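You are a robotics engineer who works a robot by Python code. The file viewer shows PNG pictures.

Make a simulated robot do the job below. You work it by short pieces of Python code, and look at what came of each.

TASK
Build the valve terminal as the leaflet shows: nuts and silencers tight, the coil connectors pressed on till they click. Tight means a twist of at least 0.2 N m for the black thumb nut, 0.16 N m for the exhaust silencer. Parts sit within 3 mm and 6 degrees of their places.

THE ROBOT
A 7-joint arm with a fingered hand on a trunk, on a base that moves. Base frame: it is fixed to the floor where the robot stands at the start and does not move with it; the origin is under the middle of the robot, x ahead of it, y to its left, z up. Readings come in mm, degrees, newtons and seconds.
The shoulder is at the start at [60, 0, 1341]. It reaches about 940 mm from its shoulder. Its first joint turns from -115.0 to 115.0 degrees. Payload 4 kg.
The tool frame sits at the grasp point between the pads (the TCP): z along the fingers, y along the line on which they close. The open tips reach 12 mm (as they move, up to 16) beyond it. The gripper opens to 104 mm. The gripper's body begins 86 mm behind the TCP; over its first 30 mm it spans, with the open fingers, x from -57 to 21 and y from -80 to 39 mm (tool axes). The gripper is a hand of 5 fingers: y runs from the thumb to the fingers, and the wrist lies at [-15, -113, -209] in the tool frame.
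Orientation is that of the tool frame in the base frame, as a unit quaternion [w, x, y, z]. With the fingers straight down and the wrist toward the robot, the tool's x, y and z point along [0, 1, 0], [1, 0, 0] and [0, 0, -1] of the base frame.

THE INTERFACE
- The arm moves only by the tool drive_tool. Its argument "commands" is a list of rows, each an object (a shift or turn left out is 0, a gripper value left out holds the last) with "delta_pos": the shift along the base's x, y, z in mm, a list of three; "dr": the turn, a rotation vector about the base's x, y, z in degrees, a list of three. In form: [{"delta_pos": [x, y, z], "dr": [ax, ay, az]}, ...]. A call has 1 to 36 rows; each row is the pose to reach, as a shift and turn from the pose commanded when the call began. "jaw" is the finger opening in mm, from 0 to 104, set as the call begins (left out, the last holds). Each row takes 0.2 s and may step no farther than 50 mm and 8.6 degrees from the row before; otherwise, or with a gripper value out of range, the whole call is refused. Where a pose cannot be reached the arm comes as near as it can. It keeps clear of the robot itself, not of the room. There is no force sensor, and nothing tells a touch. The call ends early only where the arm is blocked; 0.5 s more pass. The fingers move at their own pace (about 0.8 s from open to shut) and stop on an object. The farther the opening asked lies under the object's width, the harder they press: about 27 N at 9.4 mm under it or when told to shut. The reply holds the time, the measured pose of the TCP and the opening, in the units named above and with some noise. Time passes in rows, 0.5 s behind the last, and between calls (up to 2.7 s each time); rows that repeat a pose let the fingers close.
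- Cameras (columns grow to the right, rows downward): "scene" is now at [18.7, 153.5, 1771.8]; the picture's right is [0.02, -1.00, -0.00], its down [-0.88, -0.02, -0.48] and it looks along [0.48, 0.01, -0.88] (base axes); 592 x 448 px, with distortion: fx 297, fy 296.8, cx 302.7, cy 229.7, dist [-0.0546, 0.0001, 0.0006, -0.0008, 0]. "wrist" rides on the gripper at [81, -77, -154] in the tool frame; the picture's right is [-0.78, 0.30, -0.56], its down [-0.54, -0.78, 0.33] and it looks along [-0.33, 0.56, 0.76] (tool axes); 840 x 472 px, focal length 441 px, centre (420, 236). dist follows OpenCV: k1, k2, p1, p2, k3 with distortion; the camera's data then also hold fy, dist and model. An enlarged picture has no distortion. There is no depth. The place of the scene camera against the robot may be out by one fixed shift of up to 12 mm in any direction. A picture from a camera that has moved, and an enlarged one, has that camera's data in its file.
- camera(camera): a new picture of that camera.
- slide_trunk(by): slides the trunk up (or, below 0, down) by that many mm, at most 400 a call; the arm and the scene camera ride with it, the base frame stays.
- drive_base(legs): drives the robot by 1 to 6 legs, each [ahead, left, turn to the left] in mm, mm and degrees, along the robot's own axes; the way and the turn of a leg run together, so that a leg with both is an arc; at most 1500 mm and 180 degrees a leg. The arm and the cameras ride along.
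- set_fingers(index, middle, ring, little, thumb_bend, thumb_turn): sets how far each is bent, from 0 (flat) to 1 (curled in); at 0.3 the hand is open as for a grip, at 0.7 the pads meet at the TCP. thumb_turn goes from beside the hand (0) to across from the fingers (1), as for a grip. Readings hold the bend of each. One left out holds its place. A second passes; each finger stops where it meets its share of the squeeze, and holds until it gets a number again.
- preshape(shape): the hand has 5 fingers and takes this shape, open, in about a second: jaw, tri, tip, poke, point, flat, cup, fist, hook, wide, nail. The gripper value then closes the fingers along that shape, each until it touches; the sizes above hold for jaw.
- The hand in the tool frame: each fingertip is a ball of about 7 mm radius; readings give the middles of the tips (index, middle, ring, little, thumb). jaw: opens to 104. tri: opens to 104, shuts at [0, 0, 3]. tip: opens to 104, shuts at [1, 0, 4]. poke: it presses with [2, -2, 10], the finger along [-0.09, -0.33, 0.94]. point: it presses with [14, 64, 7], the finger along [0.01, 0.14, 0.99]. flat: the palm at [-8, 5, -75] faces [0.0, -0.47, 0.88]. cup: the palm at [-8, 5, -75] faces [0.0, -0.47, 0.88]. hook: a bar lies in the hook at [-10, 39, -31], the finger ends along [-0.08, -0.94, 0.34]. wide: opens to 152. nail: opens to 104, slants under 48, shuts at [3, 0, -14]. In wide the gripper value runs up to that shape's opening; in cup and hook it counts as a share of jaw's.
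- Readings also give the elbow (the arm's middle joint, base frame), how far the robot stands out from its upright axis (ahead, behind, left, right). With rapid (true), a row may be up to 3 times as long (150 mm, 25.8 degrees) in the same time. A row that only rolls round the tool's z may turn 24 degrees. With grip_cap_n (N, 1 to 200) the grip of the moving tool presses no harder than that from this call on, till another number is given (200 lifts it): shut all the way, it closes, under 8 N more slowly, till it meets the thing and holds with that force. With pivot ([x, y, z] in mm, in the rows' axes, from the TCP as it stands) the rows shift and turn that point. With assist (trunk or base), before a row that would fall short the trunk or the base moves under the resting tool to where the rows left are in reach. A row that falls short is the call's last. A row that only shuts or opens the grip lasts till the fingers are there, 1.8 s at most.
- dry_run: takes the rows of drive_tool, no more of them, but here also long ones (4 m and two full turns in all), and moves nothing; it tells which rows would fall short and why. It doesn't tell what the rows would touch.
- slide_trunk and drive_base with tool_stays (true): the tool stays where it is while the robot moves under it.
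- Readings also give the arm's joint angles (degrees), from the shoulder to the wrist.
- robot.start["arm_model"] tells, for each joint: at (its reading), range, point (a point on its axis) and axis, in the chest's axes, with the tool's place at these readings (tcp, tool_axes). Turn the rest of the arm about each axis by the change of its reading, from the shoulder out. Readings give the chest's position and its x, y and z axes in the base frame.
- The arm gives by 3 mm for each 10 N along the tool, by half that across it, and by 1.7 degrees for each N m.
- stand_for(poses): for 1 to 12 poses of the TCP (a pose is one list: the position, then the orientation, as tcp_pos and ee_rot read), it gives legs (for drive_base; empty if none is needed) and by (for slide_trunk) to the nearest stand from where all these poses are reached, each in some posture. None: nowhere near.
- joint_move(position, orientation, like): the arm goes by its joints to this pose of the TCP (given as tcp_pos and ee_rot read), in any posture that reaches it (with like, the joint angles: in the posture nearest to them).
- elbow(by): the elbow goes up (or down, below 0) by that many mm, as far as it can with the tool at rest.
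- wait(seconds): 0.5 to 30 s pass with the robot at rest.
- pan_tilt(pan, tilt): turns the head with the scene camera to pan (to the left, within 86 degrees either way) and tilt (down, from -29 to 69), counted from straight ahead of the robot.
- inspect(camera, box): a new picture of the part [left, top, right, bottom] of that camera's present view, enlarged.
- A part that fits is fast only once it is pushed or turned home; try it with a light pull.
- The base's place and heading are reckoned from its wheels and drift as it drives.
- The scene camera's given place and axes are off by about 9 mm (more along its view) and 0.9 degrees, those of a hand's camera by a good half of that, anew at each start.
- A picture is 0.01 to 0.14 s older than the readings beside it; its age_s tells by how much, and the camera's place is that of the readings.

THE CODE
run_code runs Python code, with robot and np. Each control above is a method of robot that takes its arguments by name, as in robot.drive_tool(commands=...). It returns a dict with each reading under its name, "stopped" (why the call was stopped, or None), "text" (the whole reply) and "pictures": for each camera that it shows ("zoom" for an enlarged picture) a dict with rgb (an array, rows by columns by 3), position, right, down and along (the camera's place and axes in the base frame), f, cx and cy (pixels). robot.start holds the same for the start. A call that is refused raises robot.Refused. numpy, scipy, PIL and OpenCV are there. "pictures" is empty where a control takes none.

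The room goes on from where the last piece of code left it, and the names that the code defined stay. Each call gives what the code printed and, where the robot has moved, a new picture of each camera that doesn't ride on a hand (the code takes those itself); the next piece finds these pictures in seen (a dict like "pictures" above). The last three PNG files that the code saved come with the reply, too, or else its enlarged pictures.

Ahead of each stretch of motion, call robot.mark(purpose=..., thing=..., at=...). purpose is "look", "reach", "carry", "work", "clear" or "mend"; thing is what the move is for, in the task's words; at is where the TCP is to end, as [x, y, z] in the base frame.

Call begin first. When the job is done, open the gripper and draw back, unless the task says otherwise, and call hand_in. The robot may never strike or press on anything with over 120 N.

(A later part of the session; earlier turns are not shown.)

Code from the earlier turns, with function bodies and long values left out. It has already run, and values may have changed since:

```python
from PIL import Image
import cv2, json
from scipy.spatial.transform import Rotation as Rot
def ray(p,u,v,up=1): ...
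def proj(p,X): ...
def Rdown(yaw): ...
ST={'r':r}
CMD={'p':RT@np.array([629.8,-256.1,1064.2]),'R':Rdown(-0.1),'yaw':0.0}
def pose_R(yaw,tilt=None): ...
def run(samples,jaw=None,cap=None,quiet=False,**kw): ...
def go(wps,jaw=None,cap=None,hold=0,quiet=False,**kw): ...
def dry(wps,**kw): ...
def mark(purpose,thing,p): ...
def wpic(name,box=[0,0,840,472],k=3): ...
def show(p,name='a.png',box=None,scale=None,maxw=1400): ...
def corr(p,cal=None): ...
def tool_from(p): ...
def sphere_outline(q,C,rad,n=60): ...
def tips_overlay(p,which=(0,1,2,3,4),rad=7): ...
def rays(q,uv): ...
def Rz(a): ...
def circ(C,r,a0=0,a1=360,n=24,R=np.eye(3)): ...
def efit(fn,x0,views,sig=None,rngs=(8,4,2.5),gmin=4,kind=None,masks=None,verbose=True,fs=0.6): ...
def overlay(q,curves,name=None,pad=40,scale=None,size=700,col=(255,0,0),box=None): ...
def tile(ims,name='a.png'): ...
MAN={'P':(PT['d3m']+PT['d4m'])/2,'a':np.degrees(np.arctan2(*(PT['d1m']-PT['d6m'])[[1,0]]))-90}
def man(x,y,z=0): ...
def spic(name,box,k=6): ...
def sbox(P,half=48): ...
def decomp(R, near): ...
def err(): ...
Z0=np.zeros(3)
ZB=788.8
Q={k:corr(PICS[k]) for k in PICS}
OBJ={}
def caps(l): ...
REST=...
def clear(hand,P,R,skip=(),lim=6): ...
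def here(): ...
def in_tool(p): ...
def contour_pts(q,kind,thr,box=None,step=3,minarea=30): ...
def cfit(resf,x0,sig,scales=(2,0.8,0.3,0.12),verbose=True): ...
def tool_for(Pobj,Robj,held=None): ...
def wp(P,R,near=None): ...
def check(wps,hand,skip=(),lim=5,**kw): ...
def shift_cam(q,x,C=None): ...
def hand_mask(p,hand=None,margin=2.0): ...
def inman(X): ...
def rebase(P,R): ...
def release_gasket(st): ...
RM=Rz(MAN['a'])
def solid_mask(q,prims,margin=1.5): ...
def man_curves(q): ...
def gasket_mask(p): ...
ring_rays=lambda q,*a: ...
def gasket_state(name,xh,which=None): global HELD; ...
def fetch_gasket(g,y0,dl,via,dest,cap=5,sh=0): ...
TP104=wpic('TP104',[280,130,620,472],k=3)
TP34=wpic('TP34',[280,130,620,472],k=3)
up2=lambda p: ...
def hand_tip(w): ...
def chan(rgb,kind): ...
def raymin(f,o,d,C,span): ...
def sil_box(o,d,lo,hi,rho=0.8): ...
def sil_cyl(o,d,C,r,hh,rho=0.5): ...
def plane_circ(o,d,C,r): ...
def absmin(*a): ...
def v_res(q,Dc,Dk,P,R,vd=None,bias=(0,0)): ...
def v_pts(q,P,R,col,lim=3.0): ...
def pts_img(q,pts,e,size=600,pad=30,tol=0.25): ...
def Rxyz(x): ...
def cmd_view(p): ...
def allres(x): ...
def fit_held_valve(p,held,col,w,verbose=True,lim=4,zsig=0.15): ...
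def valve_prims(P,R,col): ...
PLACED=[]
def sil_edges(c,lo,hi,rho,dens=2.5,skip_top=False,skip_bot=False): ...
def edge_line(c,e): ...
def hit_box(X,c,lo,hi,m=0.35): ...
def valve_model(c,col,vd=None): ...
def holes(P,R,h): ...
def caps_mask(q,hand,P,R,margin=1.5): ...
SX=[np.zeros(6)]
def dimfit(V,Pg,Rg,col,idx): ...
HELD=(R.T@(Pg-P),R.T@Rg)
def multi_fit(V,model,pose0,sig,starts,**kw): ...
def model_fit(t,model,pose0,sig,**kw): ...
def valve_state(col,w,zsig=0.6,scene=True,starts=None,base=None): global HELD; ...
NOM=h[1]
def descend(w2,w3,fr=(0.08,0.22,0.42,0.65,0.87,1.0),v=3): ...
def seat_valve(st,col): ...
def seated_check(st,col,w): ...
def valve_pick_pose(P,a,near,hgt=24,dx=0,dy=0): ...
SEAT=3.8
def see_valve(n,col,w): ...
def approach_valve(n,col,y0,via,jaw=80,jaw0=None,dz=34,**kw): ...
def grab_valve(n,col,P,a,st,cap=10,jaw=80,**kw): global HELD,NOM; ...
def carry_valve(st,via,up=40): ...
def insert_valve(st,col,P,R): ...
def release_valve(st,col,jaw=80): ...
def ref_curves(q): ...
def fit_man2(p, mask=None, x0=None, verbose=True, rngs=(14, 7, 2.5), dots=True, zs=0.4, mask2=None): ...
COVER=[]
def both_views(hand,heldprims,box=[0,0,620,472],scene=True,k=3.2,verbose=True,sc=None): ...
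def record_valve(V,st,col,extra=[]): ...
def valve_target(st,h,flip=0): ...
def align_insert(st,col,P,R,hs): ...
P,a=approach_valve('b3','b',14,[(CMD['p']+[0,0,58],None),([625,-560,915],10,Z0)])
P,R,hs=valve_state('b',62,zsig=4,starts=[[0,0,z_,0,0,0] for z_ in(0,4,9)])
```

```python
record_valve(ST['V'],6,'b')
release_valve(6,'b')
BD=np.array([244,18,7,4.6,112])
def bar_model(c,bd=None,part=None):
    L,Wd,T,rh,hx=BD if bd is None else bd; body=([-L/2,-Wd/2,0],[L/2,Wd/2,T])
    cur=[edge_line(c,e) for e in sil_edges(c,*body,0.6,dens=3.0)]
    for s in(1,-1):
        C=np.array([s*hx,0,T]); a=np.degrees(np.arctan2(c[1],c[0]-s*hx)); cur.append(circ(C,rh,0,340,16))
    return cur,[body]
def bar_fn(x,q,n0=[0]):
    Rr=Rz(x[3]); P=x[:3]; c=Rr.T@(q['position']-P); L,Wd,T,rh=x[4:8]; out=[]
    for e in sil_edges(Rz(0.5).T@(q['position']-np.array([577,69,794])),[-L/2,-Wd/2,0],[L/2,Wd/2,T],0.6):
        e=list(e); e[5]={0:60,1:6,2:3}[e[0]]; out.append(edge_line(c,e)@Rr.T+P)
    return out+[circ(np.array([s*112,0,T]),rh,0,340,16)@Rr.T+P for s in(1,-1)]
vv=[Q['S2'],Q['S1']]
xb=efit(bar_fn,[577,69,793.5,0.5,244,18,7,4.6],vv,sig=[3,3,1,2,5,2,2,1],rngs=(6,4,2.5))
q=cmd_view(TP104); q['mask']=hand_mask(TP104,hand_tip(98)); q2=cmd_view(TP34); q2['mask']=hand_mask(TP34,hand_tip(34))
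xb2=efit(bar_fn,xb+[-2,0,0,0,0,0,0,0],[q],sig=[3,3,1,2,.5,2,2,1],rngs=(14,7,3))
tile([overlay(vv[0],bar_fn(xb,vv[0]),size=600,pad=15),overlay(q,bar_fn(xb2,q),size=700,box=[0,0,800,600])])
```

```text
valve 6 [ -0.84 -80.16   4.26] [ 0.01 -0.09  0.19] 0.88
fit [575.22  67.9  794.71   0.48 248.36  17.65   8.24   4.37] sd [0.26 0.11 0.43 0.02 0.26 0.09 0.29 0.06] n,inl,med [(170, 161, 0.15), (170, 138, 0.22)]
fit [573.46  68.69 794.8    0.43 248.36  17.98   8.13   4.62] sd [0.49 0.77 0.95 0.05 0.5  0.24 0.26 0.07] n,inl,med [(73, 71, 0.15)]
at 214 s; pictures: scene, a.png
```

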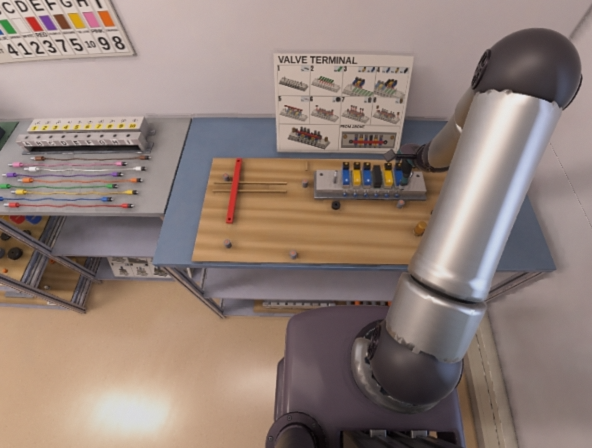

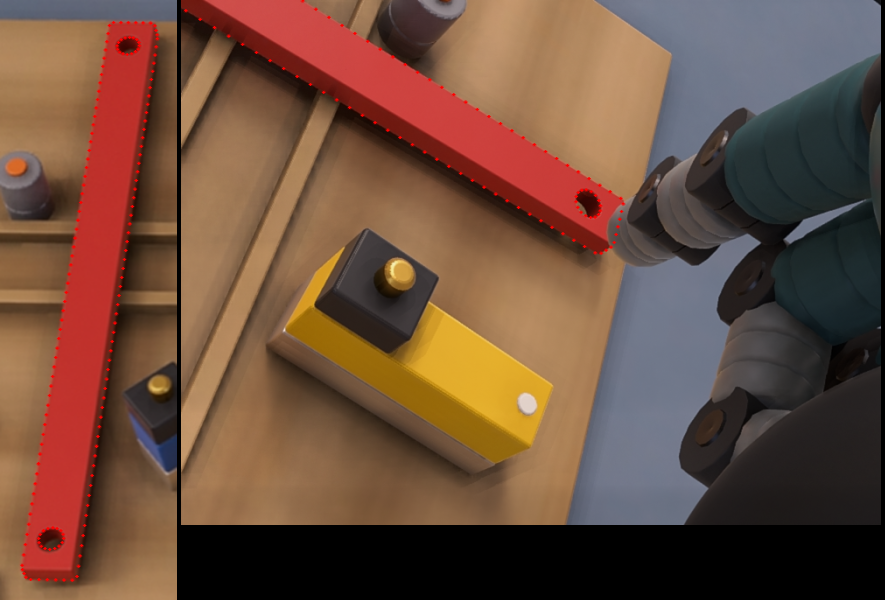

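```python
BD=np.array([248.2,17.9,8.1,4.55,112]); BAR=(np.array([574,68.3,794.8]),0.45)
OBJ['bar']=[('box',BAR[0]+[0,0,4],BAR[1],(124,9,4))]
OBJ['rails']=[(k,np.r_[C[:2],ZB+3],a,(2.5,112,3)) for k,C,a,h in OBJ['rails']]; print(OBJ['rails'])
wps=[(CMD['p']+[0,0,55],None),([590,-200,915],40,Z0),([587,50,880],88,Z0)]
c=check(wps,hand_tip(80),blend=25); d=dry(wps); print(d); assert c>1.5 and 'every' in d
mark('reach','clamp bar',[587,68,802]); go(wps,blend=25)
r=robot.preshape(shape='tri'); ST['r']=r; print(r['fingertips'],r['gripper_width'])
r=go([([587,68.5,840],90.4,Z0)],jaw=32,hold=1); print(r['fingertips'],r['elbow'])
TR=wpic('TR',[0,0,840,472],k=3); HSR=spic('HSR',sbox(CMD['p']+[0,-10,10]))
show(TR,'a.png',scale=0.4); show(HSR,'b.png',scale=1.5)
```

```text
[('box', array([604.79,  21.84, 791.8 ]), 0, (2.5, 112, 3)), ('box', array([573.37,  21.33, 791.8 ]), 0, (2.5, 112, 3))]
rows 16 clearance {}
every row is in reach

t 218.5 cmd [587.  50. 880.] 88.0 err [-1.62 -1.33 -0.9 ] [-0.3   0.21 -0.12] jaw 81.8 tips [0.4, 46.9, 4.2] [-0.6, -48.4, 3.0] q [ -23   63    3   65 -135  -44   86]
[[9.4, 57.8, 3.2], [-9.1, 56.3, 3.7], [-25.3, -6.8, -56.0], [-36.2, -8.5, -62.6], [0.2, -59.3, 1.6]] 101.5
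t 220.9 cmd [587.   68.5 840. ] 90.4 err [-1.34 -1.28 -1.4 ] [-0.08  0.14 -0.23] jaw 31.5 tips [8.0, 17.9, 2.2] [0.8, -17.5, 2.3] q [ -25   69    3   60 -134  -44   83]
[[8.0, 17.9, 2.2], [-8.6, 20.2, 2.4], [-25.3, -6.8, -56.0], [-36.2, -8.5, -62.6], [0.8, -17.5, 2.3]] [397.1, 35.3, 1266.3]
at 221 s; pictures: scene, a.png, b.png
```

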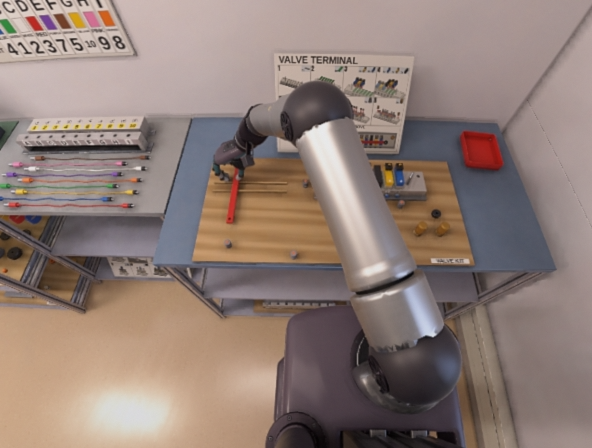

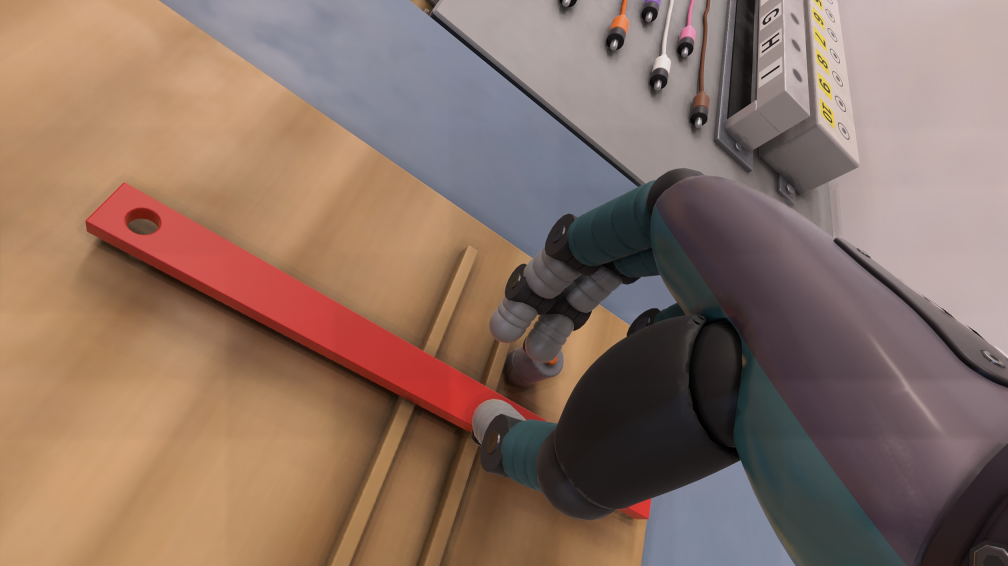

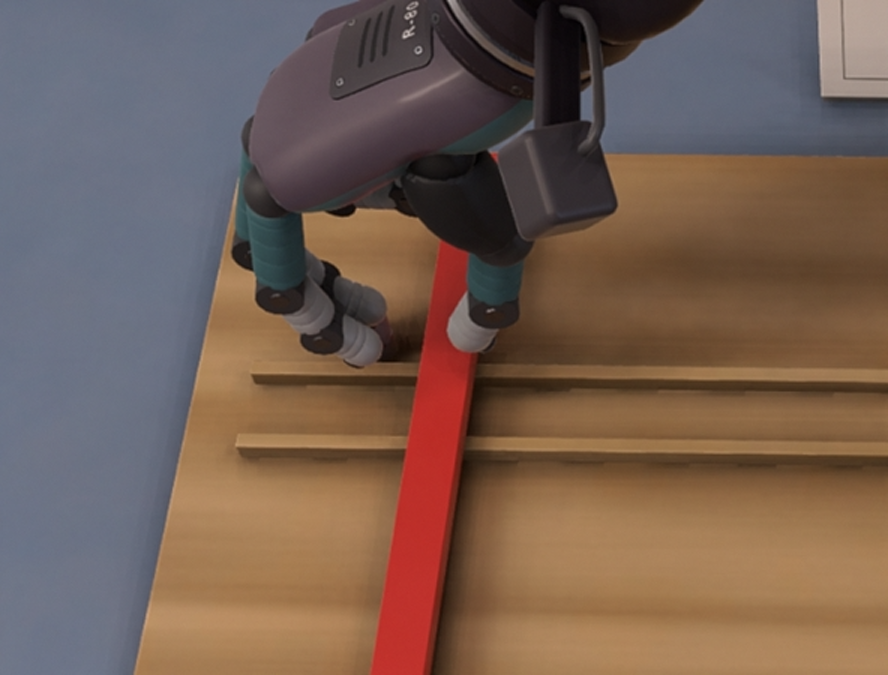

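```python
t=in_tool(TR); t['mask']=hand_mask(TR,hand_tip(30),2); Rc=CMD['R']
Pt,Rt_=multi_fit([t],bar_model,(Rc.T@(BAR[0]-CMD['p']),Rc.T@Rz(BAR[1])),[4,4,0.8,.2,.2,2],[[0,0,0,0,0,0],[3,0,0,0,0,0],[0,2,0,0,0,0],[0,-2,0,0,0,0]],rngs=(20,12,7,3.5))
Pn=CMD['p']+Rc@Pt; Rn=Rc@Rt_; print(Pn,np.degrees(np.arctan2(Rn[1,0],Rn[0,0])))
def tz(u,v,z):
    o,d=ray(t,u,v); o=CMD['p']+Rc@o; d=Rc@d; return o+d*(z-o[2])/d[2]
print('rails',tz(471/.4,248/.4,Pn[2]),tz(343/.4,558/.4,Pn[2]),tz(498/.4,348/.4,Pn[2]),tz(432/.4,558/.4,Pn[2]))
show(tips_overlay(TR,(0,1,4)),'a.png',box=[1000,600,1600,1250],scale=1)
```

```text
mfit [-0.05 -0.15 -0.4  -0.02 -0.12  0.05] sd [0.09 0.12 0.29 0.19 0.16 0.07] inl ['128/129'] med 0.039
[571.96  68.04 797.5 ] 0.6109473480908714
rails [566.67 138.53 797.5 ] [569.18   1.61 797.5 ] [597.31 100.06 797.5 ] [600.13  11.99 797.5 ]
at 221 s; pictures: a.png
```

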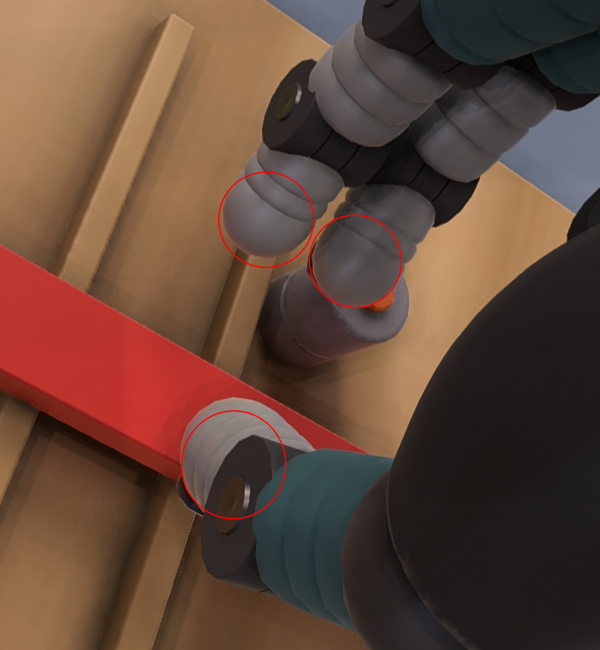

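```python
REST_TRI=[c for c in REST if not c[0].startswith('mid')]
def hand_tri(y):
    s=y-22.5; l=[]
    for nm,x,mc in(('idx',8,(12,31,-78)),('mid',-8.6,(-5,33,-76))):
        tp,D_,P_=(x,y,2.5),(x,33.5+.75*s,-11),(x,40+.3*s,-32.5)
        l+=[(nm+'D',tp,D_,7),(nm+'M',D_,P_,7.5),(nm+'P',P_,mc,8.5)]
    tt,tI,tM=(0.5,-y,2.5),(1,-31+(-.55*s),-19),(-1,-35,-47)
    return caps(l+[('thD',tt,tI,8),('thP',tI,tM,9.5),('thM',np.add(tM,[0,2,-10]),(0,-28,-100),15)]+REST_TRI)
BAR=(np.array([572.5,68.6,796.0]),0.6)
G=np.array([585.3,68.7,796+6+2.4]); yaw=90.6
r=go([(G+[0,0,14],yaw,Z0),(G,yaw,Z0)],jaw=41,v=9,w=3,acc=6,blend=4); print(r['fingertips'])
def fit_held_bar(p,h,y,zsig=0.5,starts=None):
    t=in_tool(p); t['mask']=hand_mask(p,hand_tri(y),2)
    h=multi_fit([t],bar_model,h,[3,3,zsig,3,2,4],starts or [[0,0,0,0,0,0]],rngs=(30,20,12,7,3.5)); print('held',h[0],np.degrees(Rot.from_matrix(h[1]@NOM.T).as_rotvec()),ST['ninl']); return h
h=(Rdown(yaw).T@(BAR[0]-G),Rdown(yaw).T@Rz(BAR[1])); NOM=h[1].copy()
p=wpic('tmp',[0,0,620,472],k=3); h=fit_held_bar(p,h,22); show(p,'a.png',box=[900,500,1800,1400],scale=0.6)
```

```text
t 222.3 cmd [585.3  68.7 804.4] 90.6 err [-1.07  0.79  1.8 ] [ 0.    0.   -0.32] jaw 38.6 tips [7.3, 28.3, 4.2] [0.2, -27.6, 3.1] q [ -24   73    5   58 -134  -42   82]
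[[7.3, 28.3, 4.2], [-8.6, 26.0, 4.9], [-25.3, -6.8, -56.0], [-36.2, -8.5, -62.6], [0.2, -27.6, 3.1]]
mfit [ 0.27  0.11 -0.02 -1.53 -0.59  0.18] sd [0.36 0.27 0.43 2.6  0.47 0.31] inl ['35/37'] med 0.134
held [16.25 -2.42  8.49] [-3.39 -4.25  3.33] 17.842468
at 222 s; pictures: scene, a.png
```

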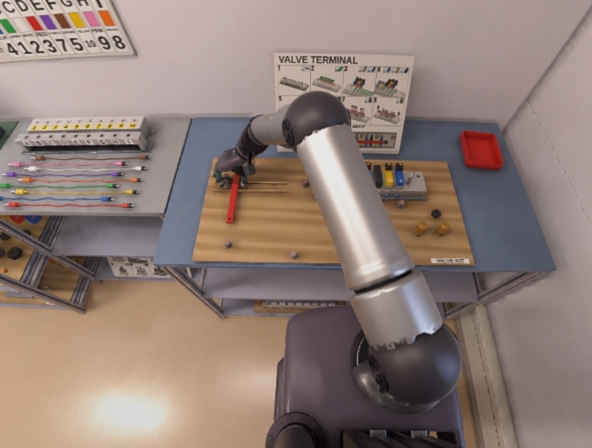

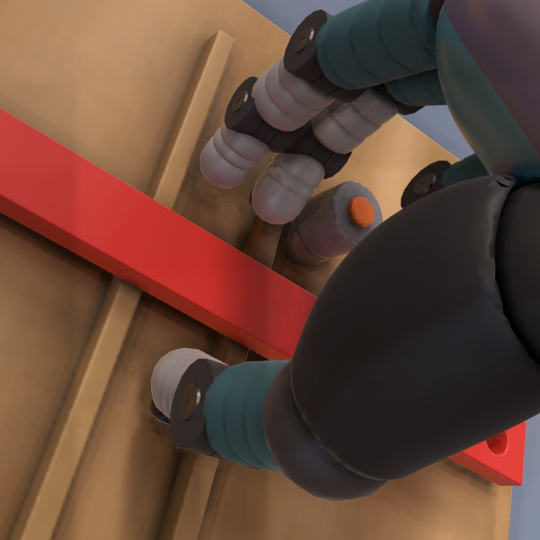

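```python
err(); print(tool_from(TR)[0]-TR['cmd'][0])
h=(Rdown(yaw).T@(BAR[0]-G),Rdown(yaw).T@Rz(BAR[1])); print(h[0])
t=in_tool(p); t['mask']=hand_mask(p,hand_tri(28),1)
def bar_res(q,D,P,R):
    L,Wd,T,rh,hx=BD; o=R.T@(q['position']-P); d=D@R; zs=np.linspace(0.25,T-0.25,5)
    Y=o+d[:,None,:]*((zs[None,:]-o[2])/d[:,2:3])[...,None]
    e=np.abs(Y[...,:2])-[L/2,Wd/2]; s=np.linalg.norm(np.maximum(e,0),axis=-1)+np.minimum(e.max(-1),0)
    s=np.maximum(s,rh-np.hypot(np.abs(Y[...,0])-hx,Y[...,1])); 
    e=np.abs(Y[:,0,1]*Y[:,-1,1]); return s.min(1)
def bar_coarse(t,h,sig=[5,5,3,1,2,4]):
    D=rays(t,contour_pts(t,'red',70,step=6,minarea=300))
    pose=lambda x:(h[0]+x[:3],Rot.from_rotvec(np.radians(x[3:6])).as_matrix()@h[1])
    D=D[np.abs(bar_res(t,D,*h))<25]
    x=cfit(lambda x:bar_res(t,D,*pose(x)),np.zeros(6),sig,scales=(5,2,0.8,0.3)); return pose(x)
h=bar_coarse(t,h); h=model_fit([t],bar_model,h,[3,3,2,1,2,4],rngs=(7,3.5,2.5)); print(h[0],np.degrees(Rot.from_matrix(h[1]@NOM.T).as_rotvec())); tile([pts_img(t,proj(t,np.vstack(bar_model(h[1].T@(t['position']-h[0]))[0])@h[1].T+h[0]),np.zeros(999),900)])
```

```text
actual [584.31  69.71 806.37] dp [-0.99  1.01  1.97] dyaw -0.36 dtilt [-0.15  0.03 -0.  ]
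[-1.55  0.06 -1.72]
[12.8   0.03  8.4 ]
cfit [ 1.49 -1.9   2.72 -0.46 -0.52  0.13] sd [0.22 0.29 0.58 0.79 0.45 0.22] n 438 inl 392 med 0.041
mfit [-0.27 -0.02 -0.52 -0.28  0.17 -0.17] sd [0.09 0.16 0.33 0.51 0.21 0.1 ] inl ['127/127'] med 0.033
[14.03 -1.88 10.6 ] [-0.74 -0.35 -0.04]
at 222 s; pictures: a.png
```

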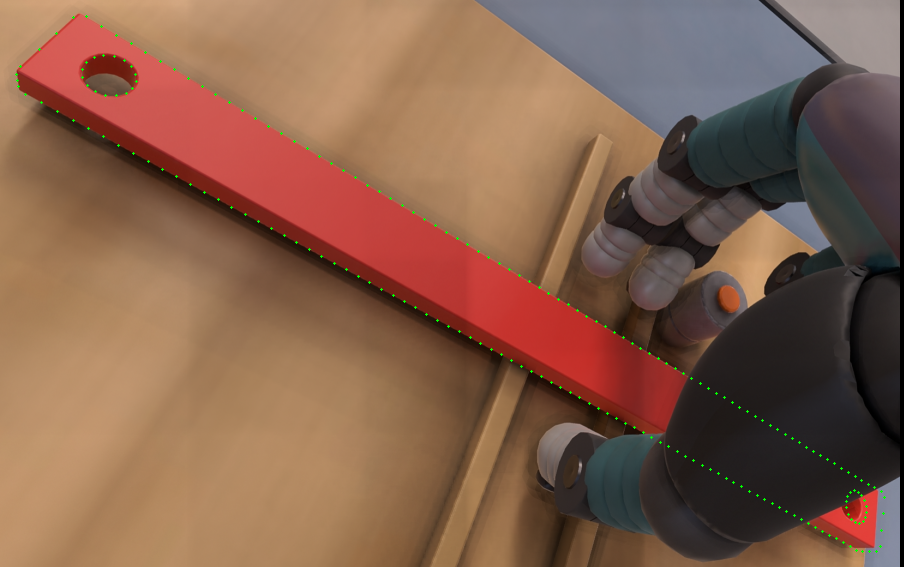

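```python
def hand_mask(p,hand=None,margin=2.0):
    t=in_tool(p); H,W=p['rgb'].shape[:2]; m=np.zeros((H,W),np.uint8)
    pol=np.array([(805,215),(880,203),(1050,285),(1260,445),(1260,708),(988,708),(920,600),(805,690),(740,704),(700,660),(700,560),(740,470),(800,300)])/1.5
    pol=(pol-[420,236])/440.7*p['f']+[p['cx'],p['cy']]; cv2.fillPoly(m,[pol.astype(np.int32)],1)
    if hand is not None:
        for X,r_,nm in zip(*hand):
            if nm in('cam','palm','palm2','knuck','thM','held'): continue
            cv2.fillPoly(m,[sphere_outline(t,X,r_+margin,16).astype(np.int32)],1)
    return m>0
p=wpic('tmp',[0,0,700,472],k=3)
t=in_tool(p); t['mask']=hand_mask(p,hand_tri(28),1)
h=bar_coarse(t,h); h=model_fit([t],bar_model,h,[3,3,3,1,2,4],rngs=(14,7,3.5,2.5)); print(h[0],np.degrees(Rot.from_matrix(h[1]@NOM.T).as_rotvec()))
# rectified view at the rails' top, tool axes: right = -x, up = +y
zr=h[0][2]; xs=np.arange(45,-45,-0.125); ys=np.arange(75,-45,-0.125); X,Y=np.meshgrid(xs,ys)
uv=proj(t,np.stack([X.ravel(),Y.ravel(),np.full(X.size,zr)],1)).reshape(X.shape+(2,)).astype(np.float32); im=cv2.remap(p['rgb'],uv[...,0],uv[...,1],cv2.INTER_LINEAR)
for x_ in range(-40,41,10): cv2.line(im,(int((45-x_)*8),0),(int((45-x_)*8),960),(0,255,255),1); cv2.putText(im,str(x_),(int((45-x_)*8)+2,15),0,0.5,(0,255,255))
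Image.fromarray(im).save('a.png')
```

```text
cfit [ 0.24  0.46  1.36 -0.19  0.4  -0.11] sd [0.2  0.13 0.22 0.73 0.19 0.09] n 468 inl 383 med 0.064
mfit [-0.35 -0.05 -0.41  0.41  0.29 -0.21] sd [0.1  0.07 0.12 0.52 0.1  0.05] inl ['134/134'] med 0.037
[13.92 -1.46 11.55] [-0.52  0.35 -0.35]
at 222 s; pictures: a.png
```

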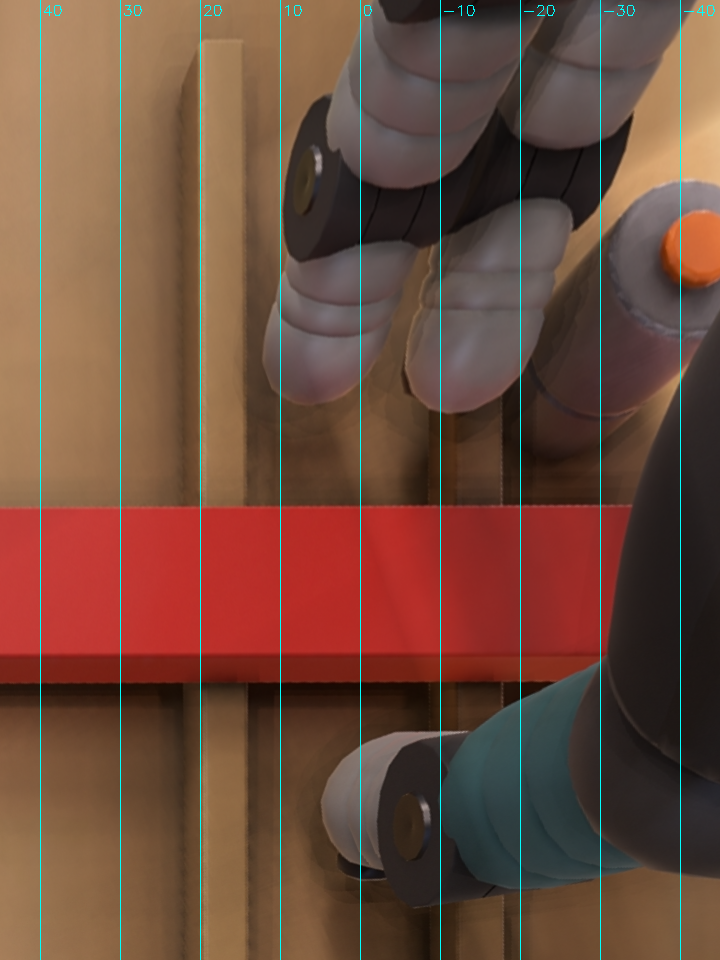

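```python
G=CMD['p']+[-2.0,-1.2,0]
r=go([(G,None)],v=4,acc=4)
r=run([here()],jaw=0,cap=20); print(r['fingertips']); err()
mark('carry','clamp bar',man(-12,-12,42))
r=go([(G+[0,0,30],None)],v=8,acc=6); print(r['fingertips'])
def fit_held_bar(p,h,y=14):
    t=in_tool(p); t['mask']=hand_mask(p,hand_tri(y),1)
    h=bar_coarse(t,h,[5,5,3,4,4,5]); h=model_fit([t],bar_model,h,[3,3,3,2,2,4],rngs=(14,7,3.5,2.5)); print('held',h[0],np.degrees(Rot.from_matrix(h[1]@NOM.T).as_rotvec())); return h
p=wpic('tmp',[0,0,700,472],k=3); HELD=fit_held_bar(p,(np.array([12,0,8.3]),NOM)); show(p,'a.png',scale=0.4)
```

```text
t 223.0 cmd [583.3  67.5 804.4] 90.6 err [0.6  0.68 2.7 ] [ 0.3  -0.2  -0.58] jaw 40.3 tips [7.3, 28.3, 4.2] [0.2, -27.6, 3.1] q [ -24   73    5   59 -134  -42   81]
t 225.1 cmd [583.3  67.5 804.4] 90.6 err [-0.31  1.11  1.6 ] [-0.03 -0.11 -0.69] jaw 12.4 tips [9.0, 13.0, 4.1] [0.2, -14.0, 1.9] q [ -24   73    5   59 -134  -41   81]
[[9.0, 13.0, 4.1], [-9.1, 15.4, 3.3], [-24.0, -7.4, -61.7], [-36.1, -7.4, -67.7], [0.2, -14.0, 1.9]]
actual [583.39  68.35 805.  ] dp [0.09 0.85 0.6 ] dyaw -0.65 dtilt [-0.13 -0.16 -0.  ]
t 226.7 cmd [583.3  67.5 834.4] 90.6 err [-1.37 -2.57 -0.7 ] [-0.19  0.17 -0.1 ] jaw 11.2 tips [8.5, 11.3, 4.5] [-0.5, -13.8, 2.9] q [ -24   69    4   60 -134  -43   83]
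[[8.5, 11.3, 4.5], [-8.6, 13.5, 3.8], [-24.8, -4.0, -65.9], [-37.4, -5.7, -71.2], [-0.5, -13.8, 2.9]]
cfit [ 1.87 -0.03  2.76 -0.89 -2.89 -1.18] sd [0.22 0.13 0.21 0.94 0.19 0.09] n 432 inl 377 med 0.040
mfit [-0.83 -0.51 -1.    1.24  0.8  -0.34] sd [0.1  0.07 0.12 0.65 0.09 0.05] inl ['117/117'] med 0.027
held [13.04 -0.54 10.06] [ 0.33 -2.07 -1.54]
at 227 s; pictures: scene, a.png
```

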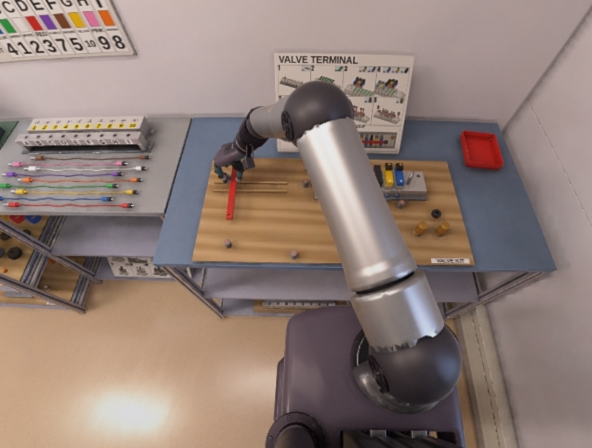

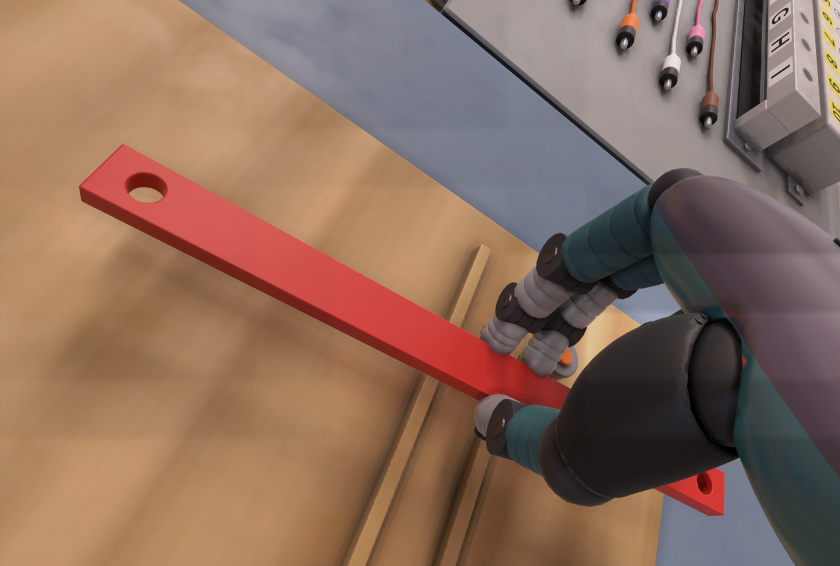

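```python
del OBJ['bar']
def with_bar(hand,held):
    X,r,nm=caps([('held',[-120,y,4],[120,y,4],4) for y in(-5,5)]); return np.vstack([hand[0],X@held[1].T+held[0]]),np.r_[hand[1],r],hand[2]+nm
Rb=min([Rz(MAN['a']+s) for s in(90,-90)],key=lambda Ro:abs(decomp(Ro@HELD[1].T,0)[0]))
def bar_target(h): return wp(*tool_for(man(-12,0,h),Rb),0)
w1=bar_target(62); w2=bar_target(35); print(w1,clear(hand_tri(13),w2[0],pose_R(*w2[1:]),lim=6),clear(hand_tri(18),w2[0],pose_R(*w2[1:]),lim=6))
wps=[(CMD['p']+[-3,-15,55],88),([565,-200,918],35,Z0),(w1[0]+[0,0,20],)+w1[1:],w1]
c=check(wps,with_bar(hand_tri(13),HELD),blend=25,v=26,w=6,acc=6); d=dry(wps); print(d); assert c>2 and 'every' in d
r=go(wps,blend=25,v=26,w=6,acc=6); print(r['fingertips'])
def bar_prims(P,R): return [('box',P+R@[0,0,4],R,(124,9,4))]
def bar_state():
    global HELD
    V,P,R=both_views(hand_tri(14),lambda P,R:bar_prims(P+R@HELD[0],R@HELD[1]),box=[0,0,720,472],k=3,scene=False); ST['V']=V
    s=spic('tmpS',[318,150,422,205]); s0=shift_cam(corr(s),SX[0]); hm=caps_mask(s0,hand_tri(14),P,R); m2=hm|solid_mask(s0,bar_prims(P+R@HELD[0],R@HELD[1]),3)
    xs=fit_man2(s,m2|solid_mask(s0,PLACED,2.0),SX[0],rngs=(6,3,2.5),dots=False,mask2=m2); qs=shift_cam(corr(s),xs); qs['mask']=hm; V.append(qs)
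    h=bar_coarse(V[0],(P+R@HELD[0],R@HELD[1]),[5,5,3,4,4,5])
    Pg,Rg=model_fit(V,bar_model,h,[3,3,3,2,2,4],rngs=(14,7,3.5,2.5)); HELD=(R.T@(Pg-P),R.T@Rg)
    hs=np.array(sorted([inman(Pg+Rg@[s,0,0]) for s in(112,-112)],key=lambda a:-a[1])); print('holes',hs[0],hs[1],'roll',np.degrees((RM.T@Rg[:,2])[0]).round(1),'held',HELD[0],np.degrees(Rot.from_matrix(HELD[1]@NOM.T).as_rotvec()))
    tile([cv2.resize(V[0]['rgb'],None,fx=.35,fy=.35,interpolation=cv2.INTER_AREA),V[1]['rgb']]); return P,R,hs
P,R,hs=bar_state()
```

```text
(array([ 588.53, -371.83,  896.17]), np.float64(-1.0834135445968212), array([-0.3 ,  2.07, -0.  ])) [('v4', 'thD', 3.0)] [('v3', 'idxD', 5.4), ('v4', 'thD', 3.0)]
rows 24 clearance {}
every row is in reach

t 232.8 cmd [ 588.53 -371.83  896.17] -1.1 err [-1.3  -0.89 -1.37] [-0.01  0.16  0.04] jaw 11.0 tips [9.0, 11.6, 4.1] [-0.2, -15.0, 2.5] q [  8  42  -4 106 -61 -11  56]
[[9.0, 11.6, 4.1], [-7.9, 12.2, 3.7], [-24.8, -4.0, -65.9], [-37.4, -5.7, -71.2], [-0.2, -15.0, 2.5]]
man2 [ 1.49  0.36  1.69 -0.03 -0.   -0.03] sd [0.05 0.03 0.1 ] edges 243/282 dots 0
tool-cmd [-0.89 -0.82 -0.44]
man2 [ 0.32 -0.2  -0.06  0.   -0.01  0.03] sd [0.26 0.11 0.32] edges 383/397 dots 0
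cfit [-0.05  0.78 -0.61 -0.5  -2.32  1.4 ] sd [0.12 0.21 0.22 0.19 0.99 0.09] n 436 inl 373 med 0.056
mfit [-0.46 -0.7   0.64  0.61  3.17  0.32] sd [0.04 0.04 0.05 0.04 0.31 0.03] inl ['113/113', '106/181'] med 0.101
holes [-16.68 111.21  61.78] [ -10.12 -112.69   61.37] roll 0.8 held [13.11 -1.05 10.03] [ 1.19 -1.91 -3.25]
at 233 s; pictures: scene, a.png
```

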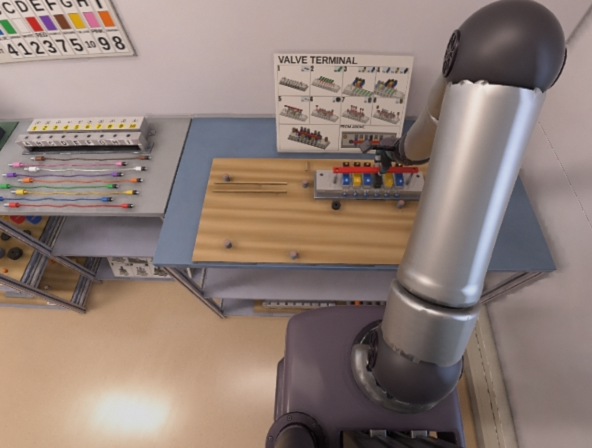

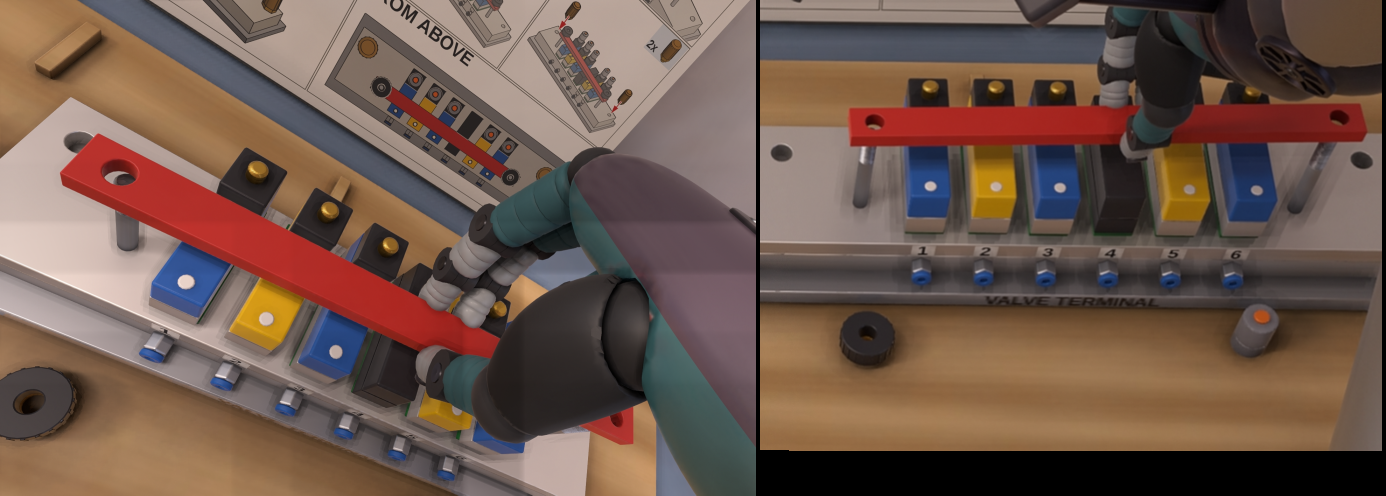

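```python
rebase(P,R); r=go([bar_target(58.6)],v=3,w=1,acc=3)
P,R,hs=bar_state()
```

```text
rebase [-0.89 -0.82 -0.44] -0.04 [-0.02 -0.07  0.  ]
t 233.7 cmd [ 588.49 -371.9   892.78] -2.8 err [-1.57  0.41 -1.28] [0.08 0.2  0.16] jaw 11.1 tips [9.0, 11.6, 4.1] [0.9, -13.8, 1.7] q [  4  43  -8 107 -56 -13  54]
man2 [ 0.9   0.25  0.17 -0.02 -0.01 -0.  ] sd [0.05 0.03 0.11] edges 243/283 dots 0
tool-cmd [-0.18  0.38 -0.3 ]
man2 [ 0.16 -0.06 -0.08  0.01 -0.01  0.03] sd [0.27 0.11 0.32] edges 367/384 dots 0
cfit [ 0.85  1.07 -0.52 -0.84 -2.11 -1.6 ] sd [0.14 0.22 0.22 0.2  0.98 0.1 ] n 433 inl 350 med 0.070
mfit [-0.64 -0.86  0.9   0.85  2.71  0.38] sd [0.04 0.04 0.05 0.04 0.31 0.03] inl ['116/116', '112/172'] med 0.099
holes [-10.21 112.58  58.65] [ -13.91 -111.39   58.71] roll 0.8 held [13.34 -0.84  9.67] [ 1.78 -1.95 -2.02]
at 234 s; pictures: scene, a.png
```

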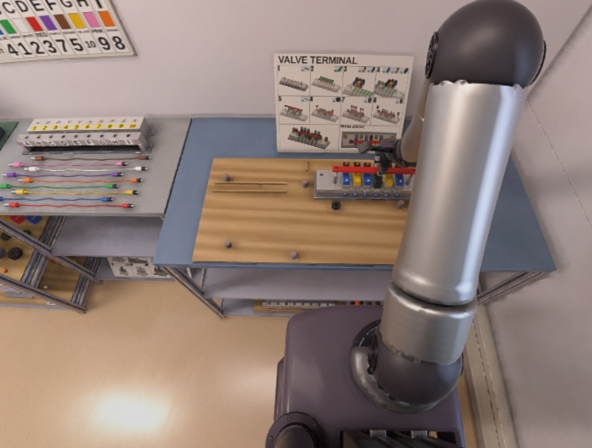

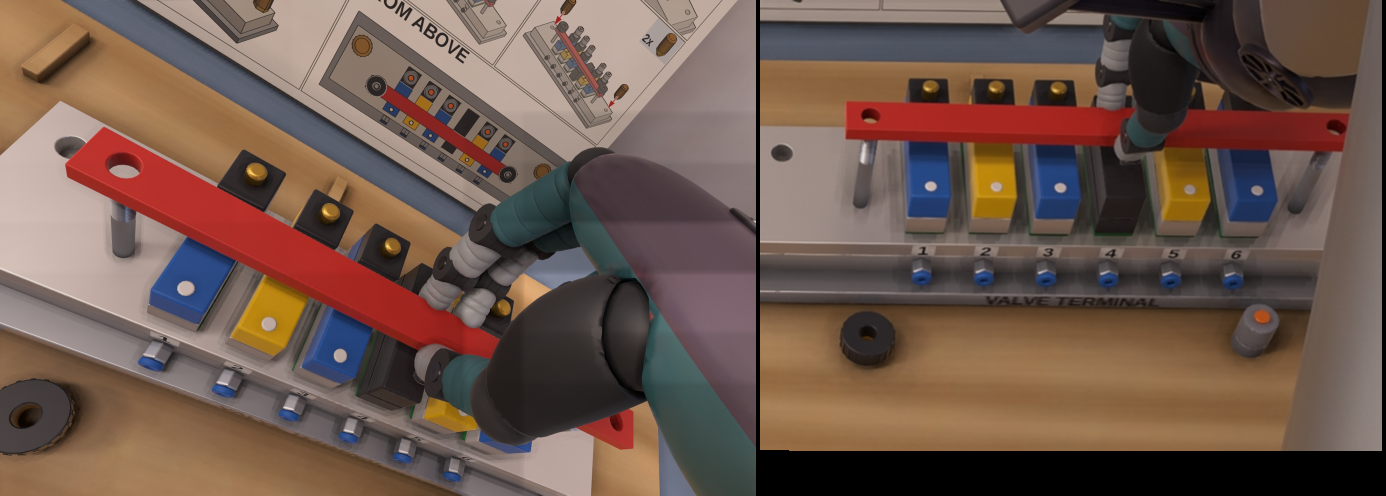

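```python
rebase(P,R); r=descend(bar_target(58.0),bar_target(53.5),fr=(0.25,0.6,1)); print(r['fingertips'])
P,R,hs=bar_state()
```

```text
rebase [-0.18  0.38 -0.3 ] 0.27 [ 0.17 -0.01  0.  ]
t 235.1 cmd [ 588.48 -372.11  887.31] -1.6 err [-0.51  0.23 -1.31] [-0.02 -0.02 -0.41] jaw 11.1 tips [9.0, 11.6, 4.1] [0.9, -13.8, 1.7] q [  2  44 -11 107 -53 -16  51]
[[9.0, 11.6, 4.1], [-7.9, 12.2, 3.7], [-24.8, -4.0, -65.9], [-37.4, -5.7, -71.2], [0.9, -13.8, 1.7]]
man2 [ 1.6   0.37  1.53  0.05 -0.03  0.  ] sd [0.05 0.02 0.1 ] edges 237/284 dots 0
tool-cmd [0.81 0.08 0.47]
man2 [ 0.19 -0.11 -0.02  0.01 -0.    0.02] sd [0.28 0.11 0.33] edges 339/358 dots 0
cfit [ 0.55  0.97 -0.66  0.21 -2.68 -0.05] sd [0.14 0.21 0.21 0.19 0.96 0.1 ] n 434 inl 362 med 0.069
mfit [-0.52 -0.68  0.84  0.66  1.63  0.37] sd [0.05 0.04 0.07 0.05 0.35 0.03] inl ['117/117', '91/140'] med 0.103
holes [-10.77 112.34  55.74] [ -11.3  -111.63   52.53] roll -1.2 held [13.64 -0.82  9.5 ] [ 0.75 -1.04 -2.32]
at 235 s; pictures: scene, a.png
```

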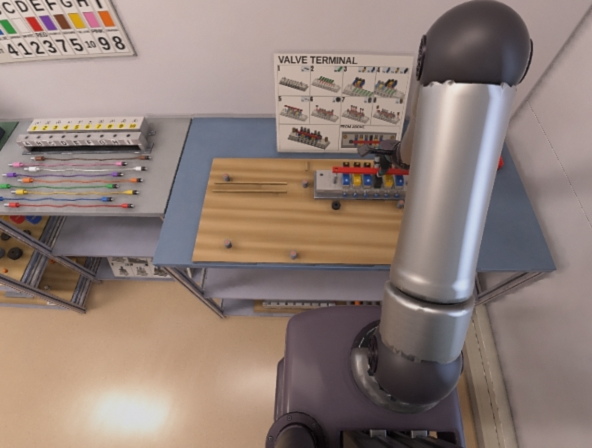

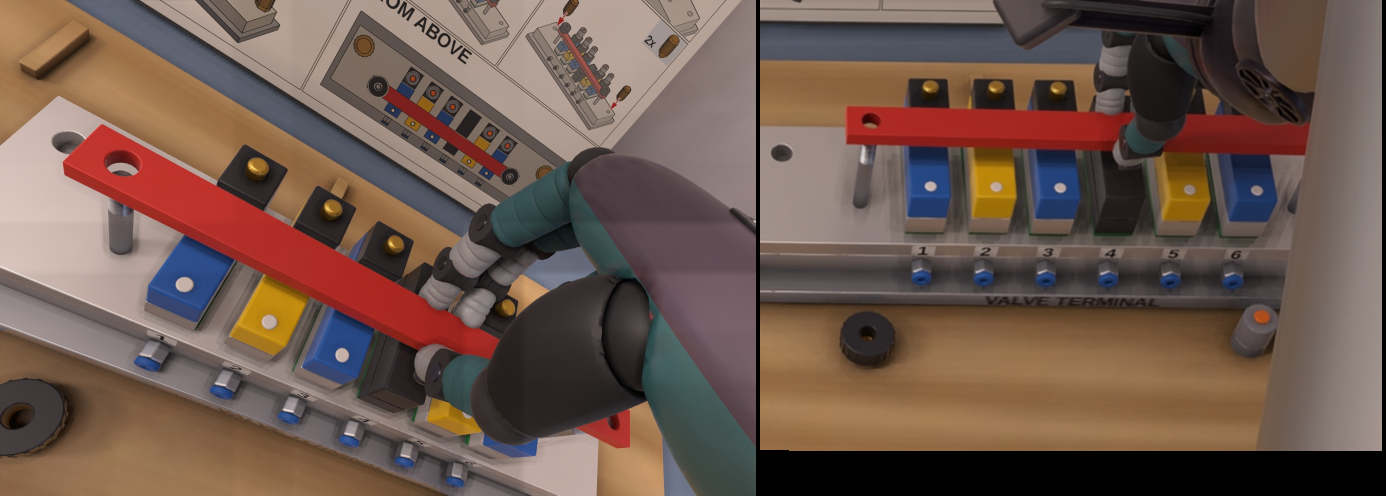

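```python
rebase(P,R); r=go([(CMD['p']+[-1.1,-0.3,-0.3],CMD['yaw']+0.15),(CMD['p']+[-1.1,-0.3,-4],CMD['yaw']+0.15)],v=1.5,w=1,acc=2,blend=0.3); print(r['fingertips'])
P,R,hs=bar_state()
```

```text
rebase [0.81 0.08 0.47] -0.44 [-0.12 -0.06 -0.  ]
t 236.5 cmd [ 588.19 -372.33  883.78] -1.9 err [-2.07 -0.3  -1.38] [ 0.09 -0.02  0.39] jaw 11.1 tips [9.0, 11.6, 4.1] [0.9, -13.8, 1.7] q [  2  44 -11 107 -52 -16  50]
[[9.0, 11.6, 4.1], [-7.9, 12.2, 3.7], [-24.8, -4.0, -65.9], [-37.4, -5.7, -71.2], [0.9, -13.8, 1.7]]
man2 [ 1.68 -0.26  1.09 -0.03 -0.02  0.02] sd [0.06 0.03 0.1 ] edges 238/285 dots 0
tool-cmd [-0.16  0.16 -0.57]
man2 [ 0.16 -0.14  0.01 -0.   -0.    0.02] sd [0.28 0.11 0.33] edges 314/333 dots 0
cfit [ 0.52  0.65 -1.21 -1.8  -0.11 -0.72] sd [0.15 0.25 0.21 0.21 1.07 0.11] n 434 inl 371 med 0.055
mfit [-0.41 -0.72  0.88  0.65  0.21  0.36] sd [0.05 0.04 0.07 0.05 0.37 0.03] inl ['117/117', '98/137'] med 0.115
holes [-12.2  112.15  48.6 ] [ -12.4  -111.84   49.87] roll -1.0 held [13.55 -0.72  9.83] [ 0.83 -2.2  -1.99]
at 237 s; pictures: scene, a.png
```

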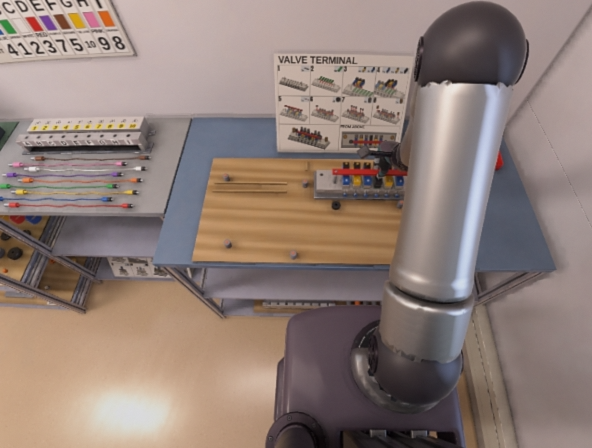

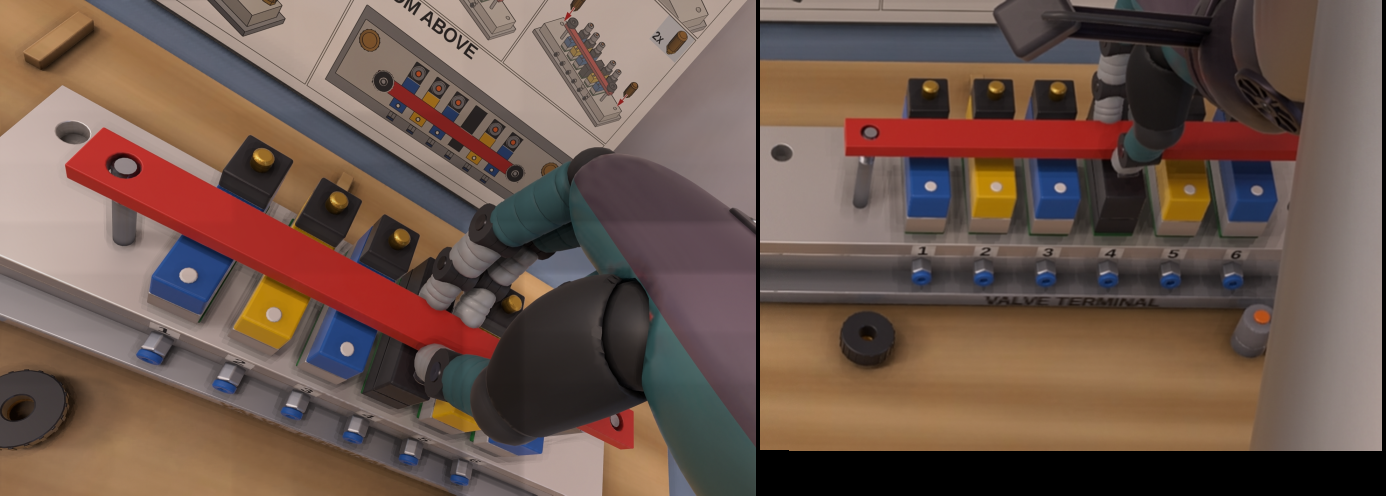

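```python
rebase(P,R); r=go([bar_target(35.0)],v=3,w=1,acc=3)
P,R,hs=bar_state()
assert hs[:,2].max()<38
mark('clear','clamp bar',CMD['p']+[0,0,50])
r=run([here()],jaw=40,cap=200); print(r['fingertips'])
for st in range(1,7):
    Pv=man(0,112-32*st,3.9); OBJ[f'v{st}']=[('box',Pv+[0,0,15],MAN['a'],(33,10,15))]+([] if st==4 else [('box',Pv+RM@[22,0,36.2],MAN['a'],(11,10,6.2)),('cyl',Pv+RM@[22,0,45.8],0,(4,3.6))])
OBJ['bar']=[('box',man(-12,0,38),MAN['a'],(9,124,4))]; COVER[:]=OBJ['bar']; PLACED[:]=[pr for st in range(1,7) for pr in OBJ[f'v{st}']]; OBJ.pop('pins')
V,P,R=both_views(hand_tri(27),None,box=[0,0,720,472],k=3,scene=False)
Pg,Rg=model_fit(V,bar_model,(man(-12,0,34),Rb),[2,2,3,1,1,1],rngs=(14,7,3.5,2.5)); print([inman(Pg+Rg@[s,0,0]) for s in(112,-112)]); VB=V[0]
show(V[0],'a.png',scale=0.5)
```

```text
rebase [-0.16  0.16 -0.57] 0.29 [0.04 0.   0.  ]
t 238.2 cmd [ 588.51 -372.37  868.89] -1.5 err [-2.26 -0.23  1.21] [ 0.15 -0.09 -0.03] jaw 11.1 tips [9.0, 11.6, 4.1] [0.9, -13.8, 1.7] q [  3  46 -10 106 -53 -16  51]
man2 [ 1.08  0.23 -0.71  0.04  0.02  0.03] sd [0.06 0.03 0.1 ] edges 216/297 dots 0
tool-cmd [-0.35  0.27  1.68]
man2 [ 0.19 -0.07 -0.04  0.   -0.    0.02] sd [0.29 0.11 0.34] edges 265/282 dots 0
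cfit [ 0.35  0.73 -0.89 -0.66 -0.46 -0.2 ] sd [0.14 0.24 0.21 0.21 1.1  0.1 ] n 435 inl 366 med 0.041
mfit [-0.97 -1.03  1.82  0.53  1.98  0.29] sd [0.08 0.04 0.12 0.08 0.35 0.05] inl ['105/108', '99/139'] med 0.093
holes [-12.98 112.01  37.81] [ -12.89 -111.99   37.51] roll 1.4 held [13.28 -1.31  8.88] [ 2.36 -2.36 -2.06]
t 240.4 cmd [ 588.51 -372.37  868.89] -1.5 err [-1.16  0.04  1.31] [ 0.05 -0.14 -0.03] jaw 41.4 tips [8.8, 26.9, 3.7] [0.4, -28.5, 3.5] q [  3  46 -10 106 -53 -16  51]
[[8.8, 26.9, 3.7], [-9.1, 28.4, 4.1], [-24.8, -7.7, -55.1], [-36.4, -8.1, -61.7], [0.4, -28.5, 3.5]]
man2 [ 2.38  1.21  1.59  0.12 -0.01 -0.04] sd [0.06 0.02 0.08] edges 220/302 dots 0
tool-cmd [ 0.86 -0.1   1.91]
mfit [-0.78  0.2  -0.14  0.07 -0.85 -0.01] sd [0.07 0.1  0.12 0.1  0.57 0.05] inl ['125/125'] med 0.043
[array([ -12.81, -111.79,   33.73]), array([-12.76, 112.21,  33.98])]
at 240 s; pictures: scene, a.png
```

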